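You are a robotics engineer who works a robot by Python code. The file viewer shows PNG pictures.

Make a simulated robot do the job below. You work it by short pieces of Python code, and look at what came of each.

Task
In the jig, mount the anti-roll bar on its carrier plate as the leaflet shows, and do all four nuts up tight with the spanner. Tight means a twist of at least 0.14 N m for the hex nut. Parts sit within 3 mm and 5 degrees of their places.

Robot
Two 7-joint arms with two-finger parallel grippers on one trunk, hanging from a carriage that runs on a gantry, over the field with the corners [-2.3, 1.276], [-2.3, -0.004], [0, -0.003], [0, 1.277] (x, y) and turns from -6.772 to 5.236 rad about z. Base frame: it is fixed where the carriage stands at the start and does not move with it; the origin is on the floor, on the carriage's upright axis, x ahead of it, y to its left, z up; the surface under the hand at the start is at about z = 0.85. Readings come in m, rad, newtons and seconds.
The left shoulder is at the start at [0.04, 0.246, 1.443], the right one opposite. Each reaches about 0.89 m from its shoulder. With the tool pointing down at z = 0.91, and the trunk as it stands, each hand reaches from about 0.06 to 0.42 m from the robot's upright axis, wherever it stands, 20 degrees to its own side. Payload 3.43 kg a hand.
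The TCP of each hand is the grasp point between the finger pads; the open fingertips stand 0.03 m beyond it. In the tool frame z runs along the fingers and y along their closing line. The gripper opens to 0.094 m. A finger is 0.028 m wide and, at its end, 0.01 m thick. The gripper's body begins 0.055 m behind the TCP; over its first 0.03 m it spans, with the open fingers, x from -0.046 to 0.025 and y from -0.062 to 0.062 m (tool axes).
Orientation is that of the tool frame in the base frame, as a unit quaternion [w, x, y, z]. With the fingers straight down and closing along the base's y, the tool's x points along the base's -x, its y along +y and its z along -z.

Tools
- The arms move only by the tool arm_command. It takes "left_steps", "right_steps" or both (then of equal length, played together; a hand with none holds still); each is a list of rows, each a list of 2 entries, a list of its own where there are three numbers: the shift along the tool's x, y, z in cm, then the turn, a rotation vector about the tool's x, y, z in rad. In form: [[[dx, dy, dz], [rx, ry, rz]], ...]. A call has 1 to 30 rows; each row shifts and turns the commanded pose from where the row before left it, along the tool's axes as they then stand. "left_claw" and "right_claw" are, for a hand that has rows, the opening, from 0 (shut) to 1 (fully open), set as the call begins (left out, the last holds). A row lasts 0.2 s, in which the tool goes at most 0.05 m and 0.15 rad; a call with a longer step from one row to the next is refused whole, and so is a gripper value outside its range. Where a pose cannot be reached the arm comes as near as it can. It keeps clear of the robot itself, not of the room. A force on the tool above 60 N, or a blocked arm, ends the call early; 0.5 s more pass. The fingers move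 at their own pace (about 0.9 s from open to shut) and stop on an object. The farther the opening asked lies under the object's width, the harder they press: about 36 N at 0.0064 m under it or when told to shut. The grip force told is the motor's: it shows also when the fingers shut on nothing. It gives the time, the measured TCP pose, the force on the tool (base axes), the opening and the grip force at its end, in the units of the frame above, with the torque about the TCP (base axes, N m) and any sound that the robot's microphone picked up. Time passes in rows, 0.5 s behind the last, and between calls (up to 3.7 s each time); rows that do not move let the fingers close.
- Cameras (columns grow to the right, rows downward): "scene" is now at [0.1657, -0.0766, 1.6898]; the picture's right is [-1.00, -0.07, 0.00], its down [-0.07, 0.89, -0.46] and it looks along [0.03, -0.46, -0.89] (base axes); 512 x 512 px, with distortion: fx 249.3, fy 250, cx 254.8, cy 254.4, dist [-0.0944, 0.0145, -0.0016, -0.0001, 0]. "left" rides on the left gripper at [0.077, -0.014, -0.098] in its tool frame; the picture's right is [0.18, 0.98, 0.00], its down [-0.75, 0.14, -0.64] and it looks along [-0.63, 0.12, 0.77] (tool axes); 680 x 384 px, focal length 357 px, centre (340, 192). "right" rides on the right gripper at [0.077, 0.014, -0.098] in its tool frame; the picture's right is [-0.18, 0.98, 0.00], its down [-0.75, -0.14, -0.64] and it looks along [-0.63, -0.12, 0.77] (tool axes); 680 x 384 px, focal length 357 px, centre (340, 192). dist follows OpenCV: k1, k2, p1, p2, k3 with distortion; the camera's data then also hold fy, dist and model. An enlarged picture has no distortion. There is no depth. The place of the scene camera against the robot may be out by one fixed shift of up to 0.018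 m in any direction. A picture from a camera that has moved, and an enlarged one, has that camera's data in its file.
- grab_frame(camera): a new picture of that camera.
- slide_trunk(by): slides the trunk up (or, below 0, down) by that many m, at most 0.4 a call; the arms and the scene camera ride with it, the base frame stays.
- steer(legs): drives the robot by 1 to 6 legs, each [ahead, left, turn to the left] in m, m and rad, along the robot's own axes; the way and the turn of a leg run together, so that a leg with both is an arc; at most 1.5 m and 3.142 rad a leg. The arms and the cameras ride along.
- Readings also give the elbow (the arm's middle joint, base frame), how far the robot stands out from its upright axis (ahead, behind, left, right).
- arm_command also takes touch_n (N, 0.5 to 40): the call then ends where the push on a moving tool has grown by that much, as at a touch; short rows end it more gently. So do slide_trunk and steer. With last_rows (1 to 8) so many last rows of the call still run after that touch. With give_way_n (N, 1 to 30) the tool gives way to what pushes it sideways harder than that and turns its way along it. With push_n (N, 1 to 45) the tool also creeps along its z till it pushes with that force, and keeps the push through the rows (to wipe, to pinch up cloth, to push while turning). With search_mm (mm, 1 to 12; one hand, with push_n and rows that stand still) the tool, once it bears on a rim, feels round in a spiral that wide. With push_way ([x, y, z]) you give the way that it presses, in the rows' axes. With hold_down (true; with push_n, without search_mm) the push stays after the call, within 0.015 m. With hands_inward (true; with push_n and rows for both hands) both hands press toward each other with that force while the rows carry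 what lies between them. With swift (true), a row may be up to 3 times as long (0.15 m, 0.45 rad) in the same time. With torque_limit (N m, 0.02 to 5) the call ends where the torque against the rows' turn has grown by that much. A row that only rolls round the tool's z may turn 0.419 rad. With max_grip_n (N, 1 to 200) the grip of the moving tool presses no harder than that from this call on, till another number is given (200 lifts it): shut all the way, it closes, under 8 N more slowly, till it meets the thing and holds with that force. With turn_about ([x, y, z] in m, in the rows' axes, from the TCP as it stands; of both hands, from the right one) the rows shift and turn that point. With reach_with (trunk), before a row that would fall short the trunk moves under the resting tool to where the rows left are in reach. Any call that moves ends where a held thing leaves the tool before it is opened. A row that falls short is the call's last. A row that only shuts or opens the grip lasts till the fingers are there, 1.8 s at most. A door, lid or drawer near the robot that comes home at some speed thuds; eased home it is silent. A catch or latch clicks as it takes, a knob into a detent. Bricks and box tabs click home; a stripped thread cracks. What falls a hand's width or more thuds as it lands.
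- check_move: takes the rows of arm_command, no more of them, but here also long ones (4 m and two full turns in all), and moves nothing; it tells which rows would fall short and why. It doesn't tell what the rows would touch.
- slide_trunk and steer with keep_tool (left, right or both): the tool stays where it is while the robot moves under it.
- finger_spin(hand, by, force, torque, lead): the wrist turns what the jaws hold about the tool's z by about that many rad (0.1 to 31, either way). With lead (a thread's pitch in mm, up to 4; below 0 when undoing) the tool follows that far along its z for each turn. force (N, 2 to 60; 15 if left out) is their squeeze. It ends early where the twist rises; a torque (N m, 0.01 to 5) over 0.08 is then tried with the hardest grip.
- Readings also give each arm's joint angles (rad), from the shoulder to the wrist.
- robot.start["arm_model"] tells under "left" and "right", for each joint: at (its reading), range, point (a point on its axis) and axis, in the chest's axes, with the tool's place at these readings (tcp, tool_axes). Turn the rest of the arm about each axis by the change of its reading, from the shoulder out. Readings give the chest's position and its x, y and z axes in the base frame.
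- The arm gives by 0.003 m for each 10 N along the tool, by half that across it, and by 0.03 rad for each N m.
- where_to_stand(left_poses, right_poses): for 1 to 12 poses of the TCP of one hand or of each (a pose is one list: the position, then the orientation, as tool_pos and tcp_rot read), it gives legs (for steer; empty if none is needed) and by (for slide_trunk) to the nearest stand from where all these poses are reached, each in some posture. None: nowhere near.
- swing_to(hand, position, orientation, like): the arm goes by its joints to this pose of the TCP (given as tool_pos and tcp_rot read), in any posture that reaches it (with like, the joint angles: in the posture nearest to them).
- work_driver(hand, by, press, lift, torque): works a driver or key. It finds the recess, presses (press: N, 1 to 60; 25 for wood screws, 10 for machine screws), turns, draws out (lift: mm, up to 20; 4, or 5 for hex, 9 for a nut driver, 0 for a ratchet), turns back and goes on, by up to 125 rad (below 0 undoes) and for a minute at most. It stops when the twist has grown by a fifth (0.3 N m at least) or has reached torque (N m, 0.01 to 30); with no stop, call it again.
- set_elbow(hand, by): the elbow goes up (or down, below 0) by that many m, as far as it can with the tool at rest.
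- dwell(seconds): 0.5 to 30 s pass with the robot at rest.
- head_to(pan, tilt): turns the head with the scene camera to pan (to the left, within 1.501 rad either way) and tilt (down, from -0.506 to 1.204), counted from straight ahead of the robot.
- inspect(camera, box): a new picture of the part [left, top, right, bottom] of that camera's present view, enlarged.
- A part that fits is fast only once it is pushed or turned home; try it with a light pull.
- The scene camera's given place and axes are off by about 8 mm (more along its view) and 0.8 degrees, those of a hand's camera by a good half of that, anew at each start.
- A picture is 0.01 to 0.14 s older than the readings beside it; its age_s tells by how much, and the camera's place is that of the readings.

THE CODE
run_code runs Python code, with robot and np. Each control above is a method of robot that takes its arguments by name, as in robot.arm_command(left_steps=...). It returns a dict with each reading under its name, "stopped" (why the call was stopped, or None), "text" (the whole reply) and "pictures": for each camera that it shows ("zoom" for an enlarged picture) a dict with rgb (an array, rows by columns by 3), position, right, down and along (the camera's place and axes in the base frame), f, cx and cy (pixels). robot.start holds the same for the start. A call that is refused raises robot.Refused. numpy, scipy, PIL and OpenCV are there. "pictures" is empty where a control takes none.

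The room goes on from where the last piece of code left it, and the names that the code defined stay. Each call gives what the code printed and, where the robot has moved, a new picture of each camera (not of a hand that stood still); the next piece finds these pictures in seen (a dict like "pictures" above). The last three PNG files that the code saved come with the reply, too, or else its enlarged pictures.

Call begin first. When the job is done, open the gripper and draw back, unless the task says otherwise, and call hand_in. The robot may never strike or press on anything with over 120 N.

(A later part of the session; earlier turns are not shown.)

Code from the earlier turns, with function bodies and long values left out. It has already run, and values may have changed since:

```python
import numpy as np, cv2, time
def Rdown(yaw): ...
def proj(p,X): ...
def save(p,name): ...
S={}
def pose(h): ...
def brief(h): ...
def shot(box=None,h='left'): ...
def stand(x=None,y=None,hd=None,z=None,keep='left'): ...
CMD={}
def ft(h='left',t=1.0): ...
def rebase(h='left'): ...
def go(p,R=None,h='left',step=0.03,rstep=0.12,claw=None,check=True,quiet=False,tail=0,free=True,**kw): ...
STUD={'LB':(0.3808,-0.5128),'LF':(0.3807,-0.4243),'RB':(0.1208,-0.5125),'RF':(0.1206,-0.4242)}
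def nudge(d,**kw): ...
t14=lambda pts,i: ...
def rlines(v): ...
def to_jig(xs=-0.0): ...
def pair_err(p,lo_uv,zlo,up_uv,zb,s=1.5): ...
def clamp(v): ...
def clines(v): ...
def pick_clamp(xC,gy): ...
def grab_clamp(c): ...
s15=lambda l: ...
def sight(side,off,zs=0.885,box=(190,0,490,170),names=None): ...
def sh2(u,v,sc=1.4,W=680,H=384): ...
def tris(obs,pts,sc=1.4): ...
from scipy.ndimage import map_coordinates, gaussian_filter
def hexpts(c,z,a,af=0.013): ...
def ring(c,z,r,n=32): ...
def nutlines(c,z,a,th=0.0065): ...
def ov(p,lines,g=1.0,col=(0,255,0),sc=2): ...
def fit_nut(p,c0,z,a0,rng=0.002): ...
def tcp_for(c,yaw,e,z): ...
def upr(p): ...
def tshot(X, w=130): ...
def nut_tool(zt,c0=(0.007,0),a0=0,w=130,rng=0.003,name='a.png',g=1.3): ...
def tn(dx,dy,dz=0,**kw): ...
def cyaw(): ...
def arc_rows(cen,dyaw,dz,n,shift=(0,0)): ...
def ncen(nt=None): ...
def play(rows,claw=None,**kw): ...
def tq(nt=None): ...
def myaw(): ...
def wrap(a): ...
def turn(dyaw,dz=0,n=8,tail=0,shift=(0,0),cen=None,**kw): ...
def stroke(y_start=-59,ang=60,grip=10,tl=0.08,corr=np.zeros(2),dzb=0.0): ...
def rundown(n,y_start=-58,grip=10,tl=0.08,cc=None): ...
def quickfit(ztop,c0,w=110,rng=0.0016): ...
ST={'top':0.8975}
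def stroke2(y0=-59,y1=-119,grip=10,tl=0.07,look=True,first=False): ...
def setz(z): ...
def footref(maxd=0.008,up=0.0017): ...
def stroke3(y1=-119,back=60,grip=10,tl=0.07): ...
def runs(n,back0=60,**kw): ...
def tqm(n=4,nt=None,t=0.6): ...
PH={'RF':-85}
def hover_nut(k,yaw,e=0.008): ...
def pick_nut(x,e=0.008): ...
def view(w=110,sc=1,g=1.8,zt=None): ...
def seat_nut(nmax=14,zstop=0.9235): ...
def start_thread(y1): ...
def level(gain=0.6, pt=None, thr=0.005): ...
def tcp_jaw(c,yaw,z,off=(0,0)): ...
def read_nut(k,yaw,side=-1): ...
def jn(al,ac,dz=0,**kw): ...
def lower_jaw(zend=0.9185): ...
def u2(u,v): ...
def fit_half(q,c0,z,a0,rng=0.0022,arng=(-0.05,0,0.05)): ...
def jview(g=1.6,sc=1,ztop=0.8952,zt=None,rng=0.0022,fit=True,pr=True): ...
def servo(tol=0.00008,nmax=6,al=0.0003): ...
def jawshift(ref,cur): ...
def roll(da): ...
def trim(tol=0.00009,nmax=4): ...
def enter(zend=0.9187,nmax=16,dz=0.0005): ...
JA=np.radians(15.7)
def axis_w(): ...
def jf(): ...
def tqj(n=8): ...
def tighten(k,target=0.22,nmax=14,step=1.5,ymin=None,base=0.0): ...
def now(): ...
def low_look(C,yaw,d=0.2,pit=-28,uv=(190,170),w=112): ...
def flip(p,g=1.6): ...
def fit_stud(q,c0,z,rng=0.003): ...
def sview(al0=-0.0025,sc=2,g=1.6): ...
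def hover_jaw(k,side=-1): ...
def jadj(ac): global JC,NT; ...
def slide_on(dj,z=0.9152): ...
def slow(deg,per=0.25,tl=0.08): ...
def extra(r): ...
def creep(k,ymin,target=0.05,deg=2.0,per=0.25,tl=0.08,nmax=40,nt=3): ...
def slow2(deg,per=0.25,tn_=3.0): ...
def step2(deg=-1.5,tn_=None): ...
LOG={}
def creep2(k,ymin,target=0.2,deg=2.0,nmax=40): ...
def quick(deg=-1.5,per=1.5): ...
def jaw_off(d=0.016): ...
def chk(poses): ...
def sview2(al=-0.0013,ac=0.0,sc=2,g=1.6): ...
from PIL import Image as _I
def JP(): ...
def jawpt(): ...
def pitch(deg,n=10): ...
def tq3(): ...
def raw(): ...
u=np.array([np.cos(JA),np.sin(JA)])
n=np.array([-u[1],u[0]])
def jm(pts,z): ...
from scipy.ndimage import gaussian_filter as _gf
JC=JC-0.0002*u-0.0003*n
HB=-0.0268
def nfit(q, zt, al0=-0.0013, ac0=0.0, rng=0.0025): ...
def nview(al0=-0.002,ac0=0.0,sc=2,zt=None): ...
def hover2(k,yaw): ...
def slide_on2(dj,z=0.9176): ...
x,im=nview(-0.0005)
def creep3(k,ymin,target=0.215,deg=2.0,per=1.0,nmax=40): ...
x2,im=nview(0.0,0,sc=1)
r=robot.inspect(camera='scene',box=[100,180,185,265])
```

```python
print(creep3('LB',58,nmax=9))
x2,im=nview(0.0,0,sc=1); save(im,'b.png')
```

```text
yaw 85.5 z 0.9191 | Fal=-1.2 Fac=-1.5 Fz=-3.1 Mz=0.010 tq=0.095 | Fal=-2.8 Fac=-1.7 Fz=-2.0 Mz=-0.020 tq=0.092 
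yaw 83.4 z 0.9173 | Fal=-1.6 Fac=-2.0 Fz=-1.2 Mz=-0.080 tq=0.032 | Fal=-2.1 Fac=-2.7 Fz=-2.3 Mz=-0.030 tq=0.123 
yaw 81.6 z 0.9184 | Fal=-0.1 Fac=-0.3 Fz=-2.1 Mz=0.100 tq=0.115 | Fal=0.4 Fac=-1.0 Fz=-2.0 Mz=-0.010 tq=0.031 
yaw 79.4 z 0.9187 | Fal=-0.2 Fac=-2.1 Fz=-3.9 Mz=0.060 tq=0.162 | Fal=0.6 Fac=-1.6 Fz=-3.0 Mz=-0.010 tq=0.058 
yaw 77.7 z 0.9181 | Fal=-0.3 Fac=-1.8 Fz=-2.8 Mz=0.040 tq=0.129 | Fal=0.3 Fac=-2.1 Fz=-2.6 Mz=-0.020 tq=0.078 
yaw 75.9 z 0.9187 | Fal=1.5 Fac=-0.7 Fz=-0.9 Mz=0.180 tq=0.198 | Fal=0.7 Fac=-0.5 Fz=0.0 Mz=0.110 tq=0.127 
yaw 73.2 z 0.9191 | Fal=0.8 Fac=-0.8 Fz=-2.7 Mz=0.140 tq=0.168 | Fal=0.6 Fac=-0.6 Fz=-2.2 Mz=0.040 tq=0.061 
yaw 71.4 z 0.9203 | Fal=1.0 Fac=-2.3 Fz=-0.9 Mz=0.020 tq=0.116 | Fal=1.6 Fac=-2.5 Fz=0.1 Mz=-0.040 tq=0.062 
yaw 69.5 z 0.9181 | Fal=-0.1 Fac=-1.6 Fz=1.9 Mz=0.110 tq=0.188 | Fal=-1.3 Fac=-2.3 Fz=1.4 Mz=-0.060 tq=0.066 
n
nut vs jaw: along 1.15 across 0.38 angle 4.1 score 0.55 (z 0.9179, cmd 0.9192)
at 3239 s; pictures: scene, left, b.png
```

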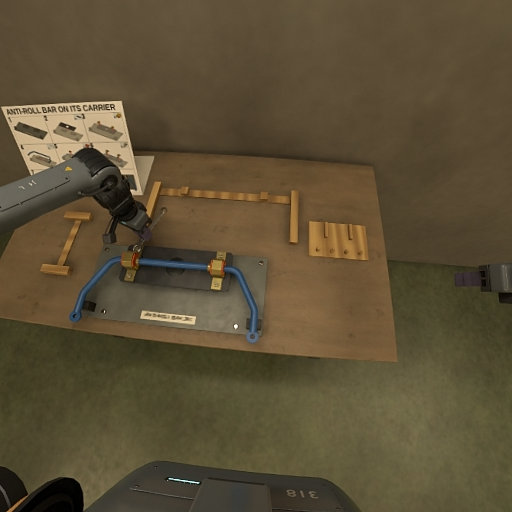

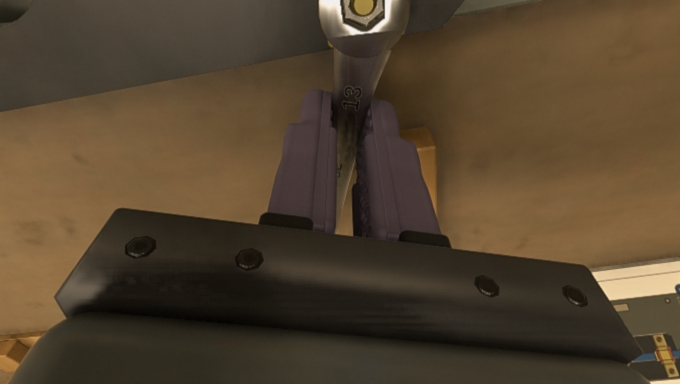

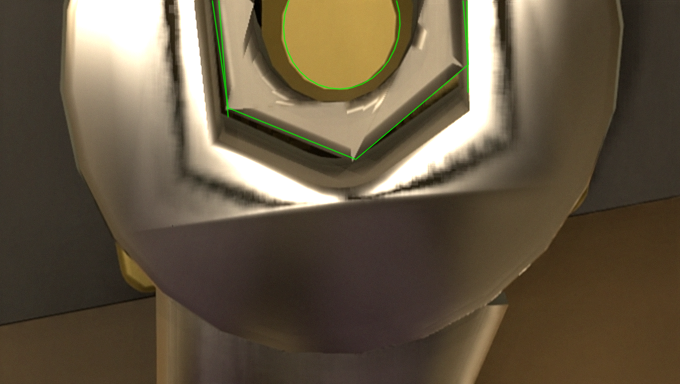

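```python
print(creep3('LB',57,nmax=6,per=2.0))
x2,im=nview(0.0005,0,sc=1); save(im,'b.png')
```

```text
yaw 67.4 z 0.9183 | Fal=-1.3 Fac=-2.0 Fz=-1.0 Mz=0.120 tq=0.228 | Fal=-0.5 Fac=-1.7 Fz=-0.3 Mz=0.080 tq=0.166 
yaw 65.3 z 0.9183 | Fal=-1.7 Fac=-2.5 Fz=-1.2 Mz=0.050 tq=0.189 | Fal=-2.1 Fac=-1.4 Fz=-1.0 Mz=0.000 tq=0.093 
yaw 63.5 z 0.9181 | Fal=-0.7 Fac=-2.5 Fz=-0.8 Mz=0.090 tq=0.217 | Fal=-1.4 Fac=-2.7 Fz=-0.1 Mz=0.010 tq=0.156 
yaw 61.4 z 0.9176 | Fal=-1.3 Fac=-1.0 Fz=0.4 Mz=0.080 tq=0.143 | Fal=-1.4 Fac=0.1 Fz=0.4 Mz=-0.040 tq=-0.029 
yaw 59.6 z 0.9196 | Fal=-1.8 Fac=0.0 Fz=-0.1 Mz=0.200 tq=0.218 | Fal=-0.8 Fac=-0.4 Fz=-0.3 Mz=0.080 tq=0.110 
yaw 57.6 z 0.9179 | Fal=-2.2 Fac=-3.4 Fz=-0.5 Mz=0.090 tq=0.277 | Fal=-2.6 Fac=-2.6 Fz=-1.1 Mz=-0.050 tq=0.101 
n
nut vs jaw: along 0.95 across 0.45 angle 3.0 score 0.54 (z 0.9179, cmd 0.9192)
at 3246 s; pictures: scene, left, b.png
```

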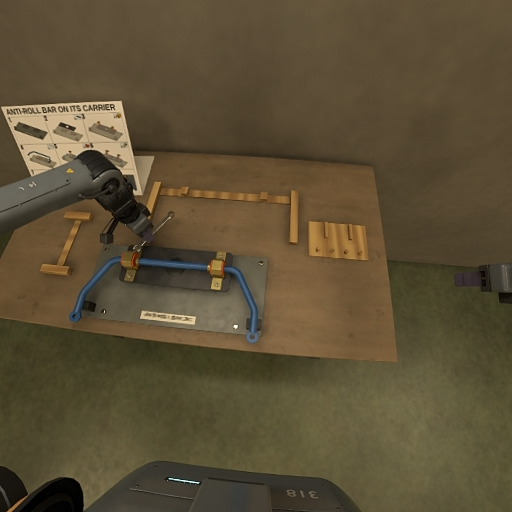

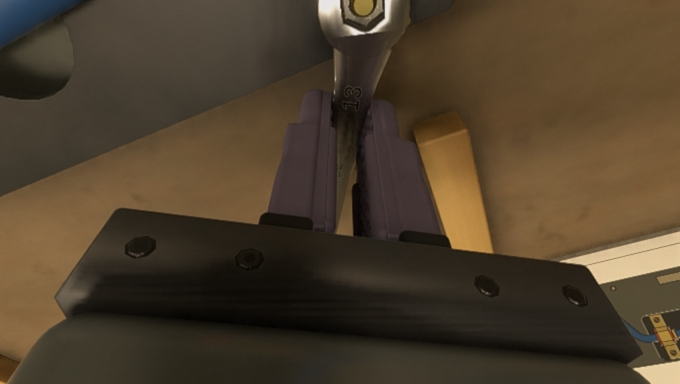

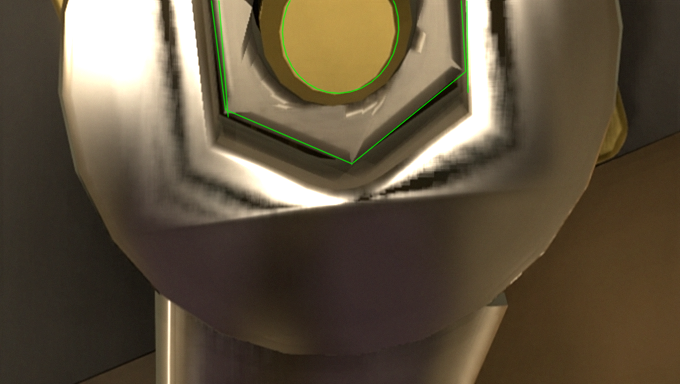

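```python
PH['LB']=np.degrees(myaw())+15.7+3
slow2(+1.0,0.25,None); ft(t=1.0); print(raw())
jaw_off(); p0=CMD['left'][0]; go([p0[0],p0[1],1.02],step=0.01,quiet=True)
go((0.25,-0.55,1.02),Rdown(np.radians(80)),step=0.02,rstep=0.06)
stand(x=-0.05,y=0.08,hd=-90,z=1.31,keep=None); rebase('left'); rebase('right'); print(brief('left'),S['left_elbow'])
c=STUD['RB']
chk([(tcp_jaw(c,80,1.02),80),(tcp_jaw(c,80,0.918),80),(tcp_jaw(c,56,0.918),56),(tcp_jaw(c,90,0.918),90),(tcp_jaw(c,122,0.918),122),(tcp_jaw(c,122,0.918,(0.016,0.004)),122)])
```

```text
Fal=-0.2 Fac=-0.6 Fz=-0.1 Mz=-0.040 tq=-0.009
left: p=[ 0.2498 -0.5498  1.0197] yaw=80.0 z=[ 0.0031  0.0026 -1.    ] F=[0.1, -0.5, -1.2] M=[0.02, 0.01, 0.03] open=0.0137 grip=35.8 q=[1.77, 0.611, -1.99, 1.489, -1.285, 0.188, 2.262] stopped=None dev mm=[-0.1  0.2 -0.1] mrad=[ 2. -2.  0.]
stand [-0.0511, 0.0801, -1.566] [-0.0506, 0.0833, 1.3085]
left: p=[ 0.2022 -0.4675  1.014 ] yaw=80.0 z=[ 0.0015  0.0013 -1.    ] F=[-0.5, 1.0, -1.7] M=[-0.02, 0.0, 0.06] open=0.0137 grip=36.2 q=[1.787, 0.609, -2.012, 1.497, -1.271, 0.199, 2.271] stopped=None [0.3655, -0.2461, 1.3577]
6 every row is in reach
at 3260 s; pictures: scene, right, left
```

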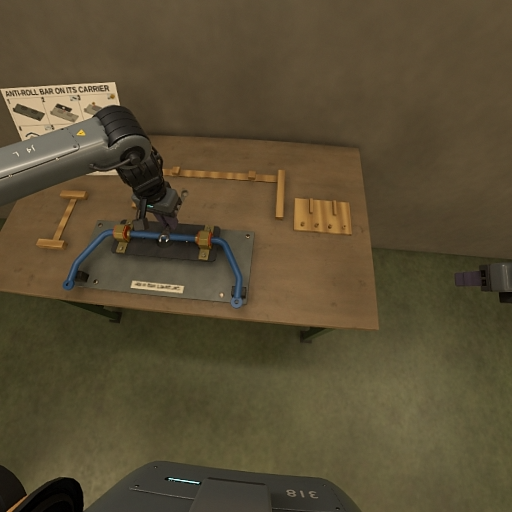

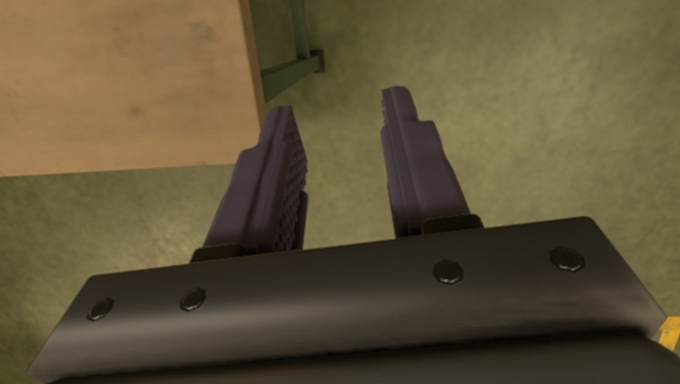

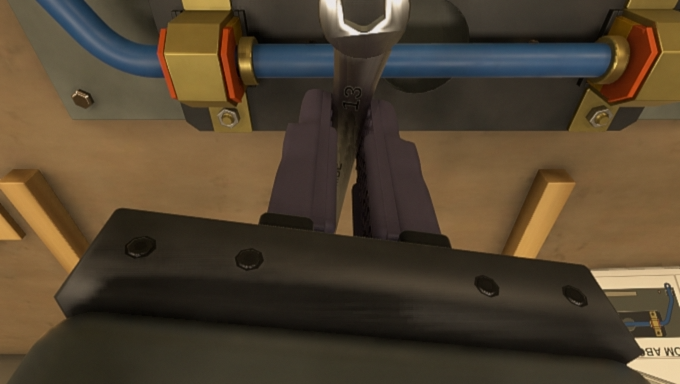

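```python
ft(t=1.5); rebase('left'); print(brief('left'))
go(tcp_jaw(STUD['RB'],80.3,1.015),Rdown(np.radians(80.3)),step=0.015,quiet=True)
x=hover2('RB',80.3); print(brief('left'))
```

```text
left: p=[ 0.2022 -0.4676  1.0143] yaw=80.0 z=[ 0.0015  0.0013 -1.    ] F=[0.4, 1.0, -1.4] M=[0.01, -0.02, 0.01] open=0.0137 grip=36.0 q=[1.787, 0.609, -2.012, 1.497, -1.271, 0.199, 2.271] stopped=None
None
nut vs jaw: along -2.70 across -0.70 angle 2.8 score 0.46 (z 0.9302, cmd 0.9305)
left: p=[ 0.1143 -0.5579  0.9302] yaw=80.3 z=[ 0.002   0.0069 -1.    ] F=[0.3, -0.7, -0.5] M=[0.0, -0.01, 0.02] open=0.0137 grip=36.1 q=[1.557, 0.103, -2.135, 0.735, -1.162, 0.401, 2.119] stopped=None
at 3269 s; pictures: scene, left, b.png
```

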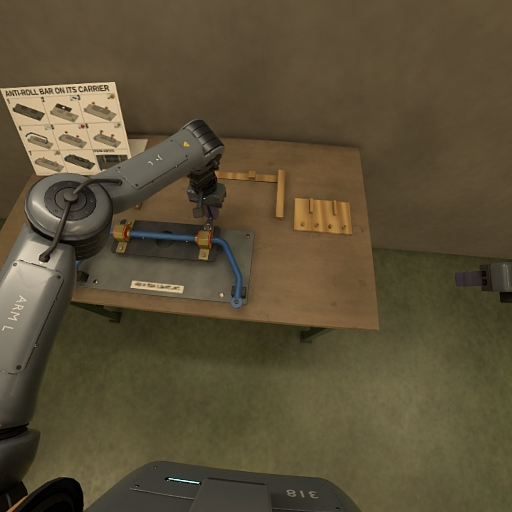

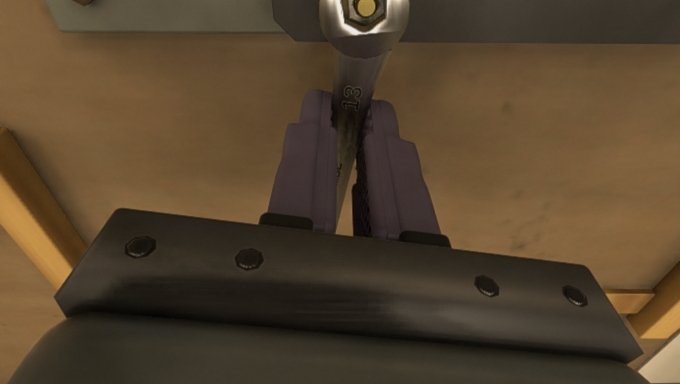

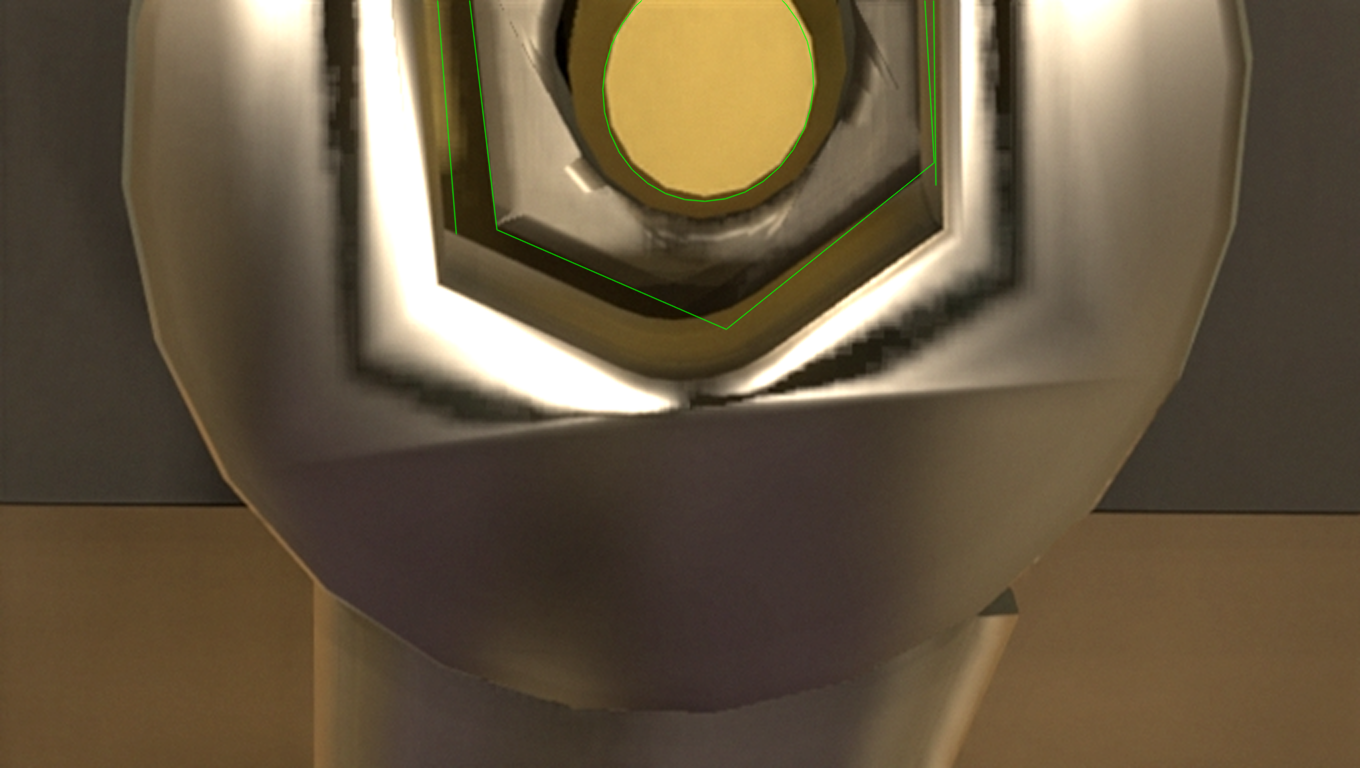

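```python
jadj(0.0004)
turn(np.radians(2.5),n=3,cen=ncen(JC)); jn(-0.0014,-0.0011,quiet=True,tail=1); ft(t=0.5)
x,im=nview(-0.0012); save(im,'b.png')
if abs(x[1])<0.001 and abs(x[2])<0.04:
    ok=slide_on2((x[0],x[1])); print(ok,brief('left'))
    x2,im=nview(0.0005,0,sc=1); save(im,'a.png')
```

```text
nut vs jaw: along -1.65 across -0.95 angle 0.0 score 0.63 (z 0.9306, cmd 0.9305)
z 0.9181 cmd 0.9196
advanced 3.4 mm z 0.9199 [-0.4 -0.6 -0.4] stop
advanced 16.0 mm z 0.9174 [-2.5  0.1 -0.1] 
True left: p=[ 0.1162 -0.5609  0.9174] yaw=82.8 z=[-0.0013  0.0015 -1.    ] F=[0.3, -2.5, -0.1] M=[-0.04, 0.01, -0.02] open=0.0135 grip=35.9 q=[1.522, 0.096, -2.112, 0.684, -1.166, 0.38, 2.121] stopped=None
nut vs jaw: along 1.35 across 0.25 angle -1.6 score 0.55 (z 0.9174, cmd 0.9196)
at 3286 s; pictures: scene, left, b.png, a.png
```

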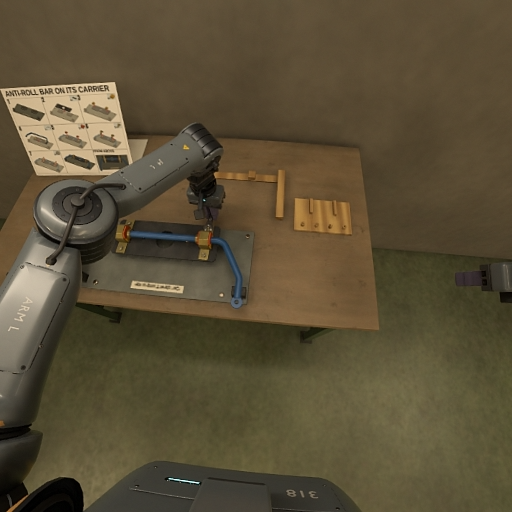

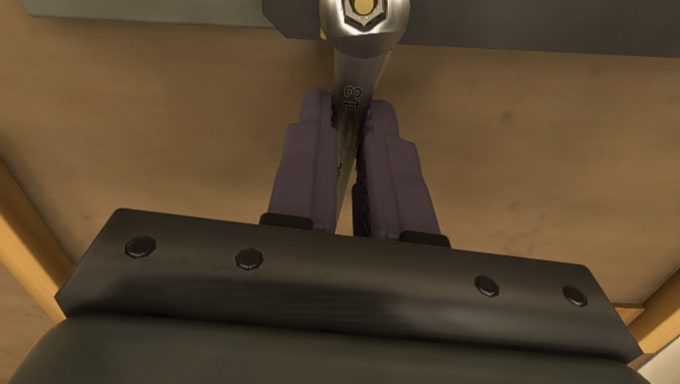

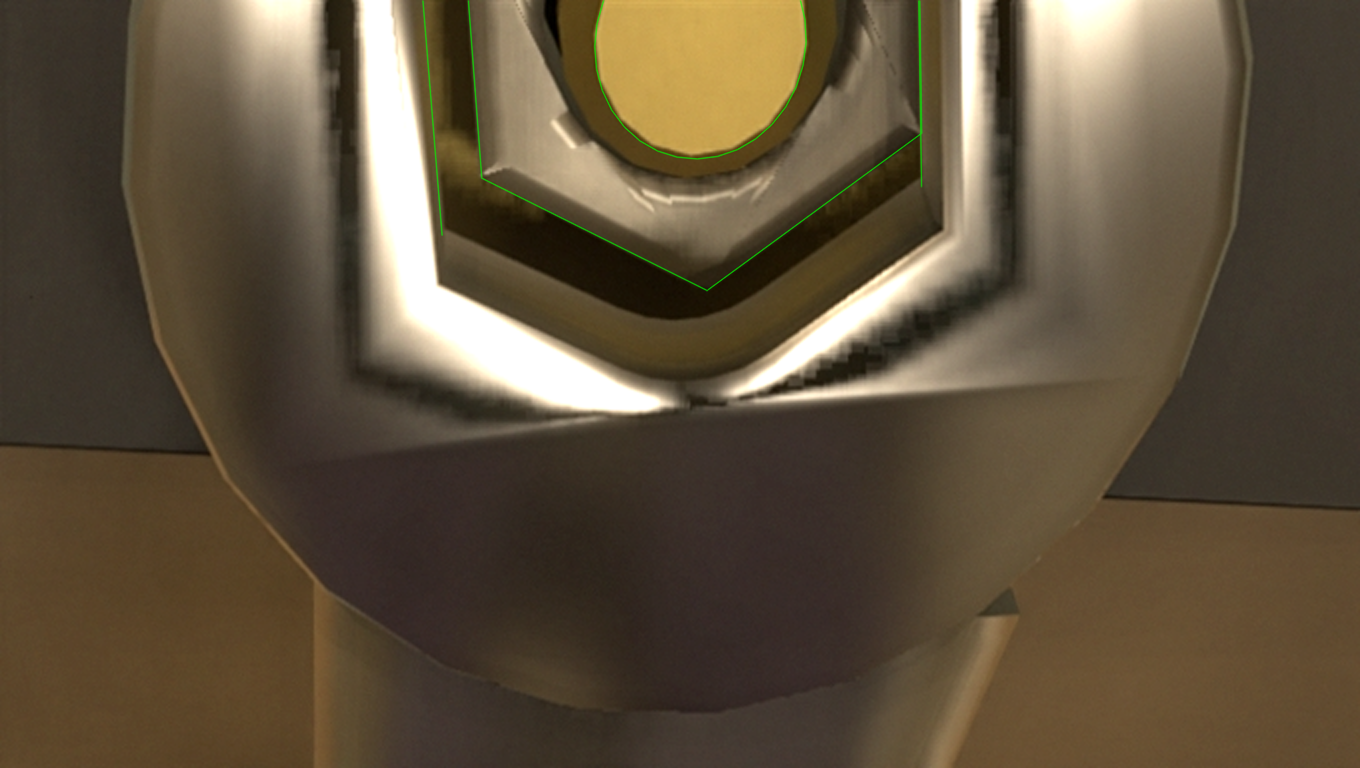

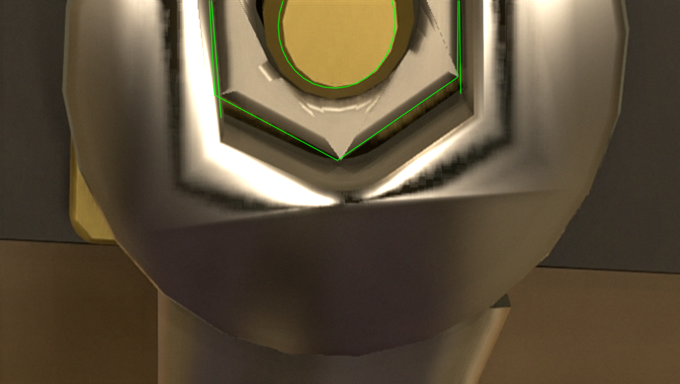

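```python
print(creep3('RB',56.5,nmax=13,per=1.0))
x2,im=nview(0.0008,0,sc=1); save(im,'b.png')
```

```text
yaw 80.8 z 0.9205 | Fal=-2.6 Fac=-0.8 Fz=-0.8 Mz=-0.040 tq=0.027 | Fal=-2.6 Fac=0.2 Fz=-0.7 Mz=-0.050 tq=-0.031 
yaw 79.0 z 0.9200 | Fal=-3.0 Fac=0.1 Fz=-0.2 Mz=-0.040 tq=-0.013 | Fal=-2.5 Fac=-0.4 Fz=-0.9 Mz=-0.050 tq=-0.003 
yaw 76.6 z 0.9196 | Fal=-2.6 Fac=0.2 Fz=-1.3 Mz=-0.020 tq=-0.002 | Fal=-2.1 Fac=-1.1 Fz=-0.9 Mz=-0.050 tq=0.026 
yaw 74.6 z 0.9191 | Fal=-3.2 Fac=-0.1 Fz=-1.0 Mz=-0.050 tq=-0.011 | Fal=-2.6 Fac=-0.5 Fz=0.0 Mz=-0.020 tq=0.031 
yaw 72.6 z 0.9197 | Fal=-2.4 Fac=-0.4 Fz=-0.8 Mz=-0.010 tq=0.034 | Fal=-3.7 Fac=0.1 Fz=-0.8 Mz=-0.100 tq=-0.064 
yaw 70.7 z 0.9191 | Fal=-1.4 Fac=-0.1 Fz=0.0 Mz=-0.060 tq=-0.041 | Fal=-1.8 Fac=-1.2 Fz=-0.6 Mz=-0.050 tq=0.028 
yaw 68.6 z 0.9202 | Fal=-3.5 Fac=-0.0 Fz=-0.6 Mz=-0.040 tq=0.000 | Fal=-3.7 Fac=-0.6 Fz=-2.2 Mz=-0.040 tq=0.027 
yaw 66.4 z 0.9194 | Fal=-3.1 Fac=-1.0 Fz=-0.9 Mz=-0.100 tq=-0.018 | Fal=-2.2 Fac=-0.9 Fz=-1.7 Mz=-0.040 tq=0.027 
yaw 64.7 z 0.9188 | Fal=-1.6 Fac=-1.3 Fz=0.4 Mz=-0.090 tq=-0.011 | Fal=-0.6 Fac=-0.8 Fz=-0.2 Mz=-0.100 tq=-0.055 
yaw 62.8 z 0.9194 | Fal=-3.0 Fac=-1.6 Fz=-0.8 Mz=-0.080 tq=0.032 | Fal=-1.8 Fac=-0.9 Fz=-1.7 Mz=-0.070 tq=-0.009 
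yaw 60.5 z 0.9199 | Fal=-3.2 Fac=-0.3 Fz=-0.8 Mz=-0.040 tq=0.008 | Fal=-1.4 Fac=-0.1 Fz=-0.4 Mz=-0.070 tq=-0.048 
yaw 58.6 z 0.9186 | Fal=-3.9 Fac=-0.9 Fz=-1.4 Mz=-0.080 tq=0.005 | Fal=-2.3 Fac=-0.2 Fz=0.0 Mz=-0.010 tq=0.027 
yaw 56.6 z 0.9188 | Fal=-4.0 Fac=-1.5 Fz=-1.5 Mz=-0.070 tq=0.045 | Fal=-3.9 Fac=0.0 Fz=-2.7 Mz=-0.030 tq=0.011 
n
nut vs jaw: along 0.95 across -0.27 angle 3.8 score 0.64 (z 0.9188, cmd 0.9196)
at 3303 s; pictures: scene, left, b.png
```

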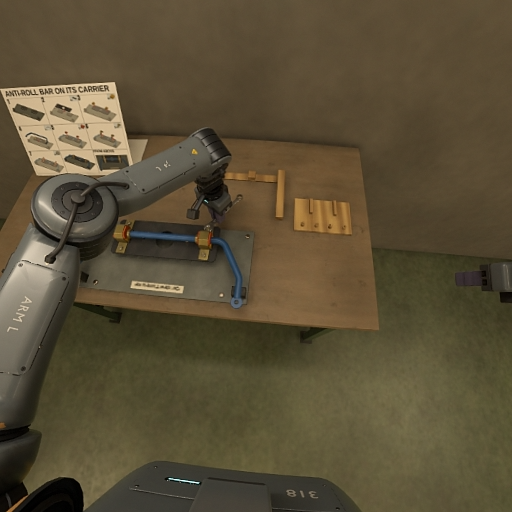

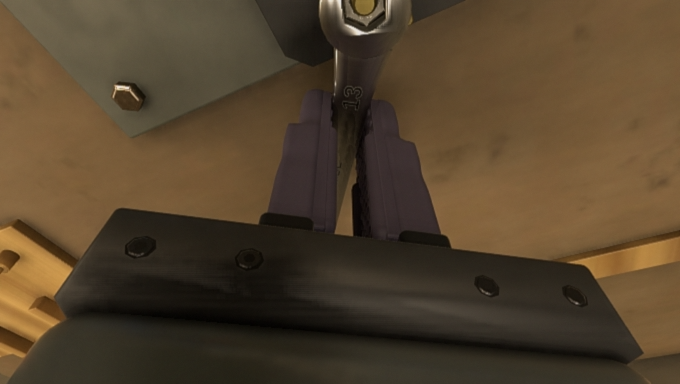

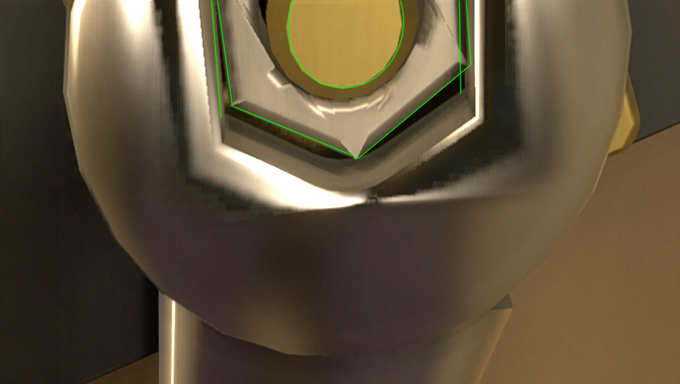

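```python
slow2(+1.5,0.3,None); jaw_off()
x=hover2('RB',120.0); print(brief('left'),S['left_elbow'])
```

```text
None
nut vs jaw: along -1.85 across -1.05 angle 0.8 score 0.67 (z 0.9309, cmd 0.9305)
left: p=[ 0.145  -0.553   0.9309] yaw=119.5 z=[-0.0042  0.0047 -1.    ] F=[-0.1, -0.8, -0.5] M=[0.03, 0.0, 0.0] open=0.0135 grip=36.6 q=[1.489, 0.208, -1.904, 0.737, -1.272, 0.208, 2.655] stopped=None [0.2386, -0.2904, 1.2722]
at 3319 s; pictures: scene, left, b.png
```

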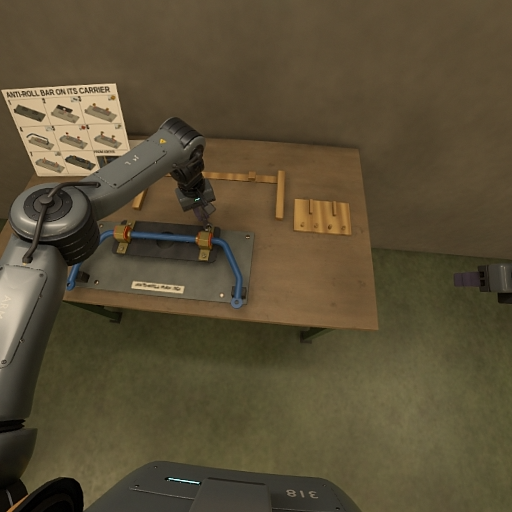

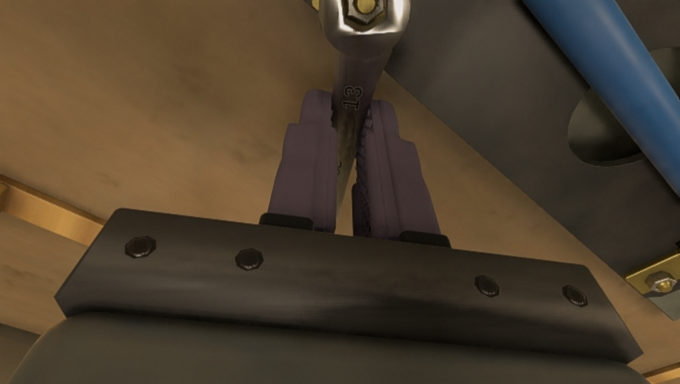

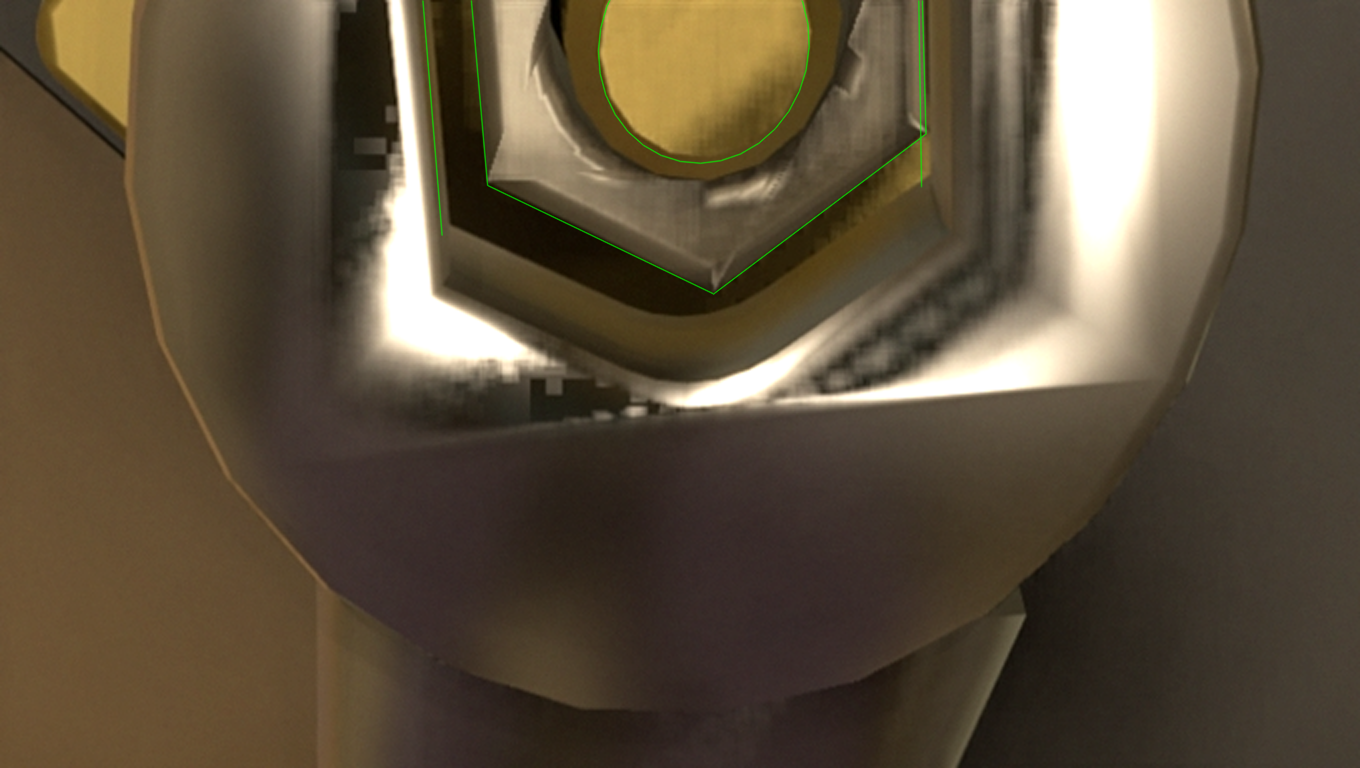

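```python
jadj(-0.00025)
turn(np.radians(0.7),n=2,cen=ncen(JC)); jn(-0.0005,-0.0008,quiet=True,tail=1); ft(t=0.5)
x,im=nview(-0.0012); save(im,'b.png')
if abs(x[1])<0.001 and abs(x[2])<0.04:
    ok=slide_on2((x[0],x[1]),z=0.9172); print(ok,brief('left'))
    x2,im=nview(0.0005,0,sc=1); save(im,'a.png')
```

```text
nut vs jaw: along -0.75 across -0.28 angle 0.6 score 0.75 (z 0.9296, cmd 0.9305)
z 0.9193 cmd 0.9192
z 0.9184 cmd 0.9177
z 0.9182 cmd 0.9169
z 0.9179 cmd 0.9162
advanced 14.4 mm z 0.9165 [-0.9  0.7 -0.4] stop
True left: p=[ 0.148  -0.5527  0.9165] yaw=120.4 z=[-0.0059  0.0057 -1.    ] F=[0.2, -1.1, -0.4] M=[-0.01, -0.01, 0.0] open=0.0135 grip=35.7 q=[1.457, 0.192, -1.899, 0.686, -1.26, 0.201, 2.639] stopped=None
nut vs jaw: along 1.23 across -0.22 angle 4.4 score 0.45 (z 0.9165, cmd 0.9157)
at 3336 s; pictures: scene, left, b.png, a.png
```

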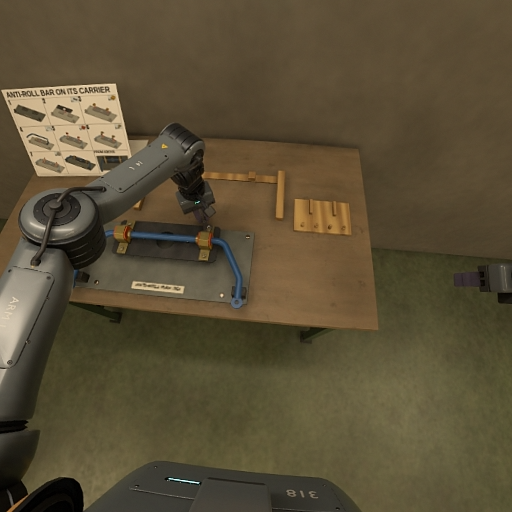

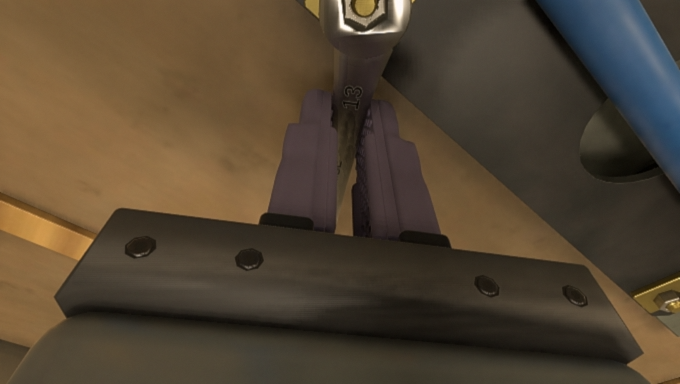

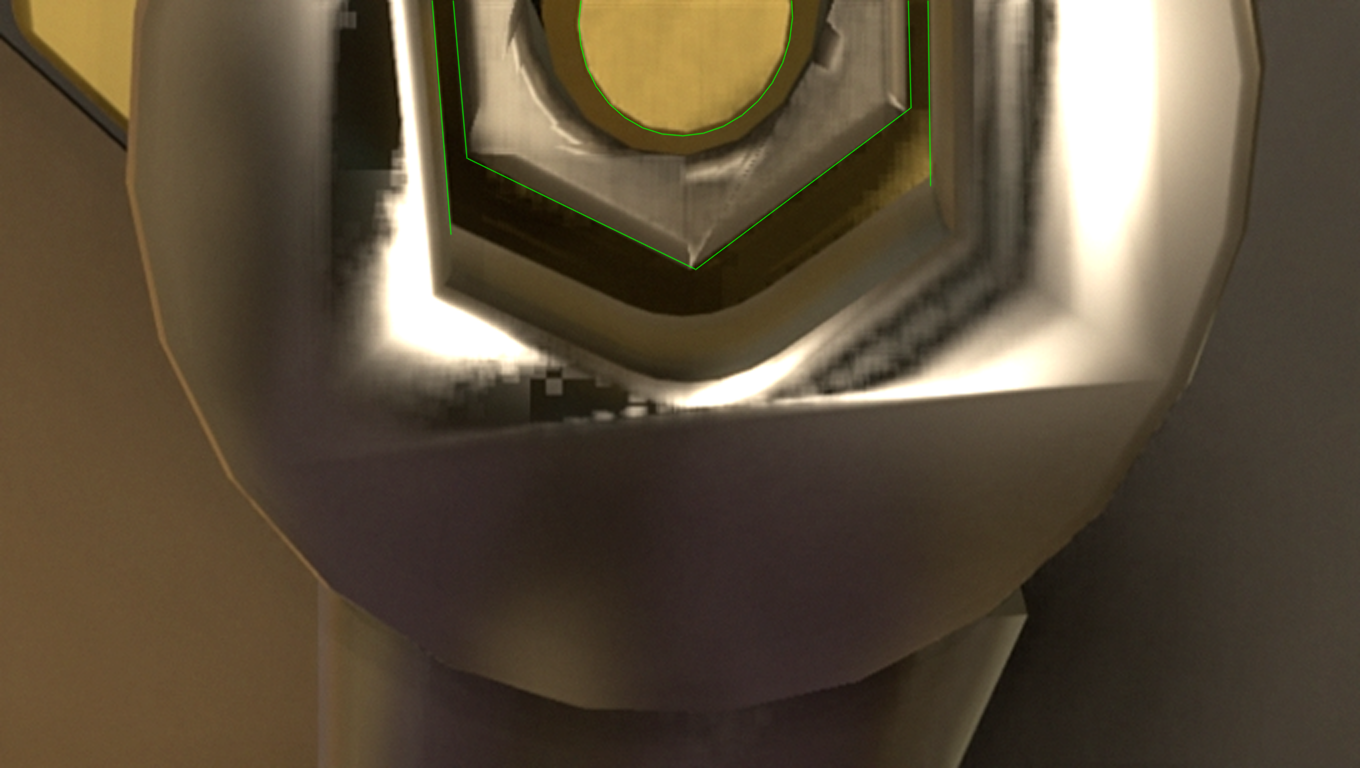

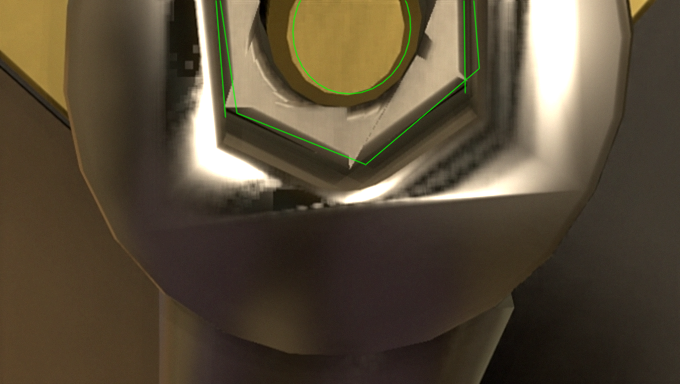

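```python
tn(0,0,0.0008,quiet=True)
print(creep3('RB',60,nmax=15,per=1.0))
x2,im=nview(0.0008,0,sc=1); save(im,'b.png')
```

```text
yaw 118.8 z 0.9174 | Fal=0.7 Fac=0.2 Fz=-1.3 Mz=0.010 tq=-0.005 | Fal=-0.1 Fac=-0.1 Fz=0.0 Mz=0.010 tq=0.018 
yaw 116.7 z 0.9176 | Fal=-1.0 Fac=1.0 Fz=-2.9 Mz=0.050 tq=0.013 | Fal=-0.1 Fac=-0.3 Fz=-1.6 Mz=0.010 tq=0.025 
yaw 114.5 z 0.9169 | Fal=-0.7 Fac=-0.2 Fz=0.0 Mz=-0.030 tq=-0.013 | Fal=-0.5 Fac=-1.2 Fz=0.1 Mz=-0.030 tq=0.031 
yaw 112.6 z 0.9167 | Fal=-1.7 Fac=-1.6 Fz=-0.4 Mz=-0.050 tq=0.046 | Fal=-0.7 Fac=-1.1 Fz=0.2 Mz=-0.070 tq=-0.010 
yaw 110.6 z 0.9175 | Fal=-2.5 Fac=-2.0 Fz=-2.5 Mz=-0.010 tq=0.115 | Fal=-1.7 Fac=-2.6 Fz=-3.2 Mz=-0.030 tq=0.112 
yaw 108.6 z 0.9172 | Fal=-2.0 Fac=-1.5 Fz=1.0 Mz=-0.110 tq=-0.014 | Fal=-2.9 Fac=-1.6 Fz=-0.4 Mz=-0.110 tq=-0.003 
yaw 106.4 z 0.9165 | Fal=-1.8 Fac=-2.1 Fz=-3.0 Mz=-0.060 tq=0.059 | Fal=-2.4 Fac=-1.9 Fz=-2.5 Mz=-0.040 tq=0.079 
yaw 104.6 z 0.9174 | Fal=-1.9 Fac=-2.5 Fz=-2.4 Mz=-0.070 tq=0.070 | Fal=-1.5 Fac=-1.8 Fz=-2.1 Mz=-0.110 tq=-0.008 
yaw 102.8 z 0.9171 | Fal=-2.4 Fac=-1.5 Fz=-1.3 Mz=-0.070 tq=0.026 | Fal=-3.3 Fac=-1.4 Fz=-1.1 Mz=-0.110 tq=-0.006 
yaw 100.7 z 0.9186 | Fal=-1.0 Fac=-1.3 Fz=-0.4 Mz=0.040 tq=0.113 | Fal=-0.4 Fac=-2.0 Fz=0.2 Mz=0.020 tq=0.121 
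yaw 98.8 z 0.9177 | Fal=-2.2 Fac=-1.2 Fz=-1.0 Mz=0.010 tq=0.093 | Fal=-2.0 Fac=0.5 Fz=-1.6 Mz=0.030 tq=0.031 
yaw 96.8 z 0.9173 | Fal=-2.8 Fac=-2.9 Fz=-2.9 Mz=0.010 tq=0.178 | Fal=-2.8 Fac=-1.7 Fz=-3.2 Mz=-0.040 tq=0.071 
yaw 94.6 z 0.9177 | Fal=-2.2 Fac=0.6 Fz=0.8 Mz=0.060 tq=0.056 | Fal=-2.6 Fac=-0.5 Fz=0.4 Mz=-0.010 tq=0.045 
yaw 92.6 z 0.9176 | Fal=-4.3 Fac=-2.1 Fz=-0.3 Mz=0.080 tq=0.227 | Fal=-2.2 Fac=-1.6 Fz=-1.9 Mz=-0.060 tq=0.041 
yaw 90.6 z 0.9178 | Fal=-3.1 Fac=-0.9 Fz=0.0 Mz=-0.040 tq=0.037 | Fal=-2.6 Fac=-0.9 Fz=-0.8 Mz=-0.050 tq=0.023 
n
nut vs jaw: along 1.18 across 0.03 angle 3.8 score 0.59 (z 0.9178, cmd 0.9165)
at 3355 s; pictures: scene, left, b.png
```

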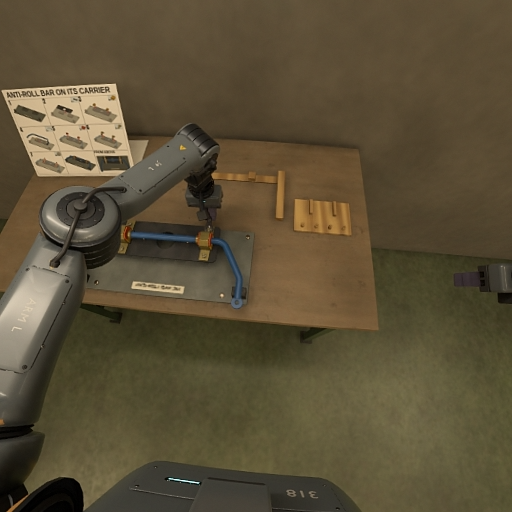

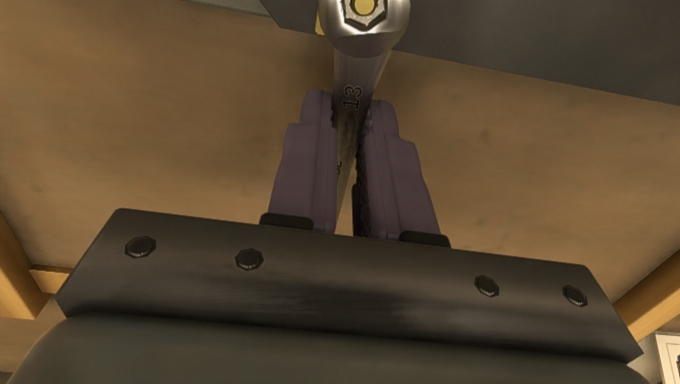

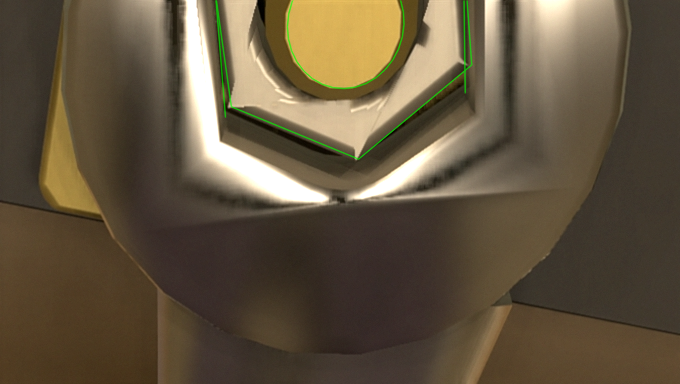

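```python
jn(-0.0004,0,quiet=True)
print(creep3('RB',60,nmax=8,per=2.0))
x2,im=nview(0.0008,0,sc=1); save(im,'b.png')
```

```text
yaw 88.6 z 0.9170 | Fal=-1.1 Fac=-0.8 Fz=-0.7 Mz=0.110 tq=0.158 | Fal=-0.9 Fac=-1.7 Fz=-0.7 Mz=0.040 tq=0.133 
yaw 86.5 z 0.9177 | Fal=0.5 Fac=-1.2 Fz=-1.7 Mz=0.110 tq=0.163 | Fal=0.1 Fac=-0.0 Fz=-2.3 Mz=0.040 tq=0.040 
yaw 84.7 z 0.9164 | Fal=0.3 Fac=-2.0 Fz=-0.9 Mz=0.110 tq=0.202 | Fal=0.6 Fac=-0.8 Fz=-0.3 Mz=0.040 tq=0.072 
yaw 82.7 z 0.9171 | Fal=0.1 Fac=-2.5 Fz=0.6 Mz=0.100 tq=0.220 | Fal=0.9 Fac=-1.1 Fz=-1.4 Mz=0.090 tq=0.134 
yaw 80.9 z 0.9171 | Fal=1.1 Fac=-2.0 Fz=1.0 Mz=0.170 tq=0.255 | Fal=0.2 Fac=-1.1 Fz=0.0 Mz=0.040 tq=0.092 
twist
nut vs jaw: along 1.35 across 0.20 angle 3.8 score 0.57 (z 0.9171, cmd 0.9165)
at 3360 s; pictures: scene, left, b.png
```

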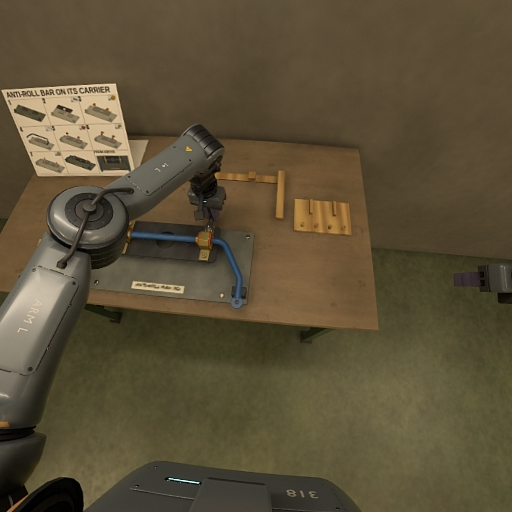

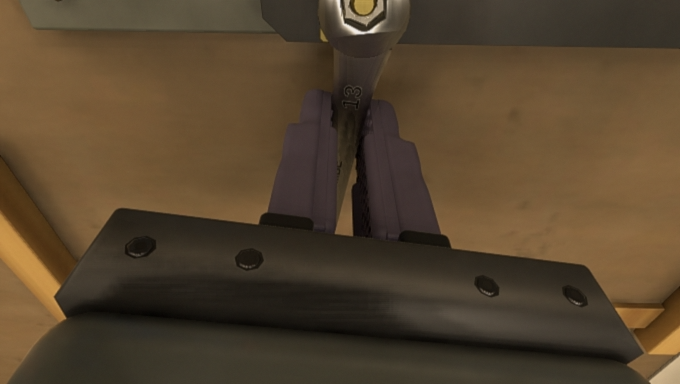

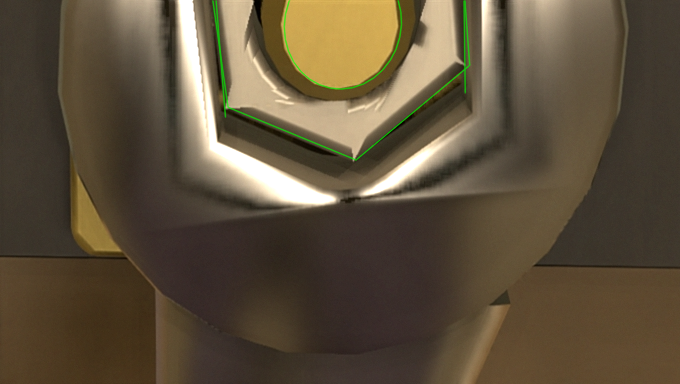

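```python
quick(-2,2); quick(-2,2)
x2,im=nview(0.0008,0,sc=1); save(im,'b.png')
PH['RB']=np.degrees(myaw())+15.7+np.degrees(x2[2])
slow2(+1.5,0.3,None); ft(t=1.0); print(raw())
jaw_off(); p0=CMD['left'][0]; go([p0[0],p0[1],1.02],step=0.01); print(PH)
```

```text
yaw c 78.41 m 78.72 | Fal=-1.8 Fac=-2.4 Fz=-0.7 Mz=0.100 tq=0.234 | 0.5s Fal=-1.0 Fac=-1.9 Fz=-1.0 Mz=0.050 tq=0.154 
yaw c 76.41 m 76.51 | Fal=-1.7 Fac=-0.9 Fz=0.4 Mz=0.060 tq=0.124 | 0.6s Fal=-1.0 Fac=-0.8 Fz=-1.0 Mz=-0.030 tq=0.018 
nut vs jaw: along 1.23 across 0.25 angle 4.1 score 0.57 (z 0.9175, cmd 0.9165)
Fal=-0.4 Fac=-2.8 Fz=-0.1 Mz=-0.130 tq=0.007
left: p=[ 0.1135 -0.5767  1.0198] yaw=77.8 z=[-0.005   0.0062 -1.    ] F=[-0.3, -0.5, -0.1] M=[0.0, 0.0, -0.02] open=0.0135 grip=36.1 q=[1.655, 0.045, -2.1, 0.593, -1.333, 0.487, 1.937] stopped=None dev mm=[-0.2  0.3 -0.1] mrad=[ 1.  0. -0.]
{'RF': np.float64(-74.22929898281468), 'RB': np.float64(96.33955060924623), 'LF': np.float64(-83.33448443109863), 'LB': np.float64(76.34186554182075)}
at 3373 s; pictures: scene, left, b.png
```

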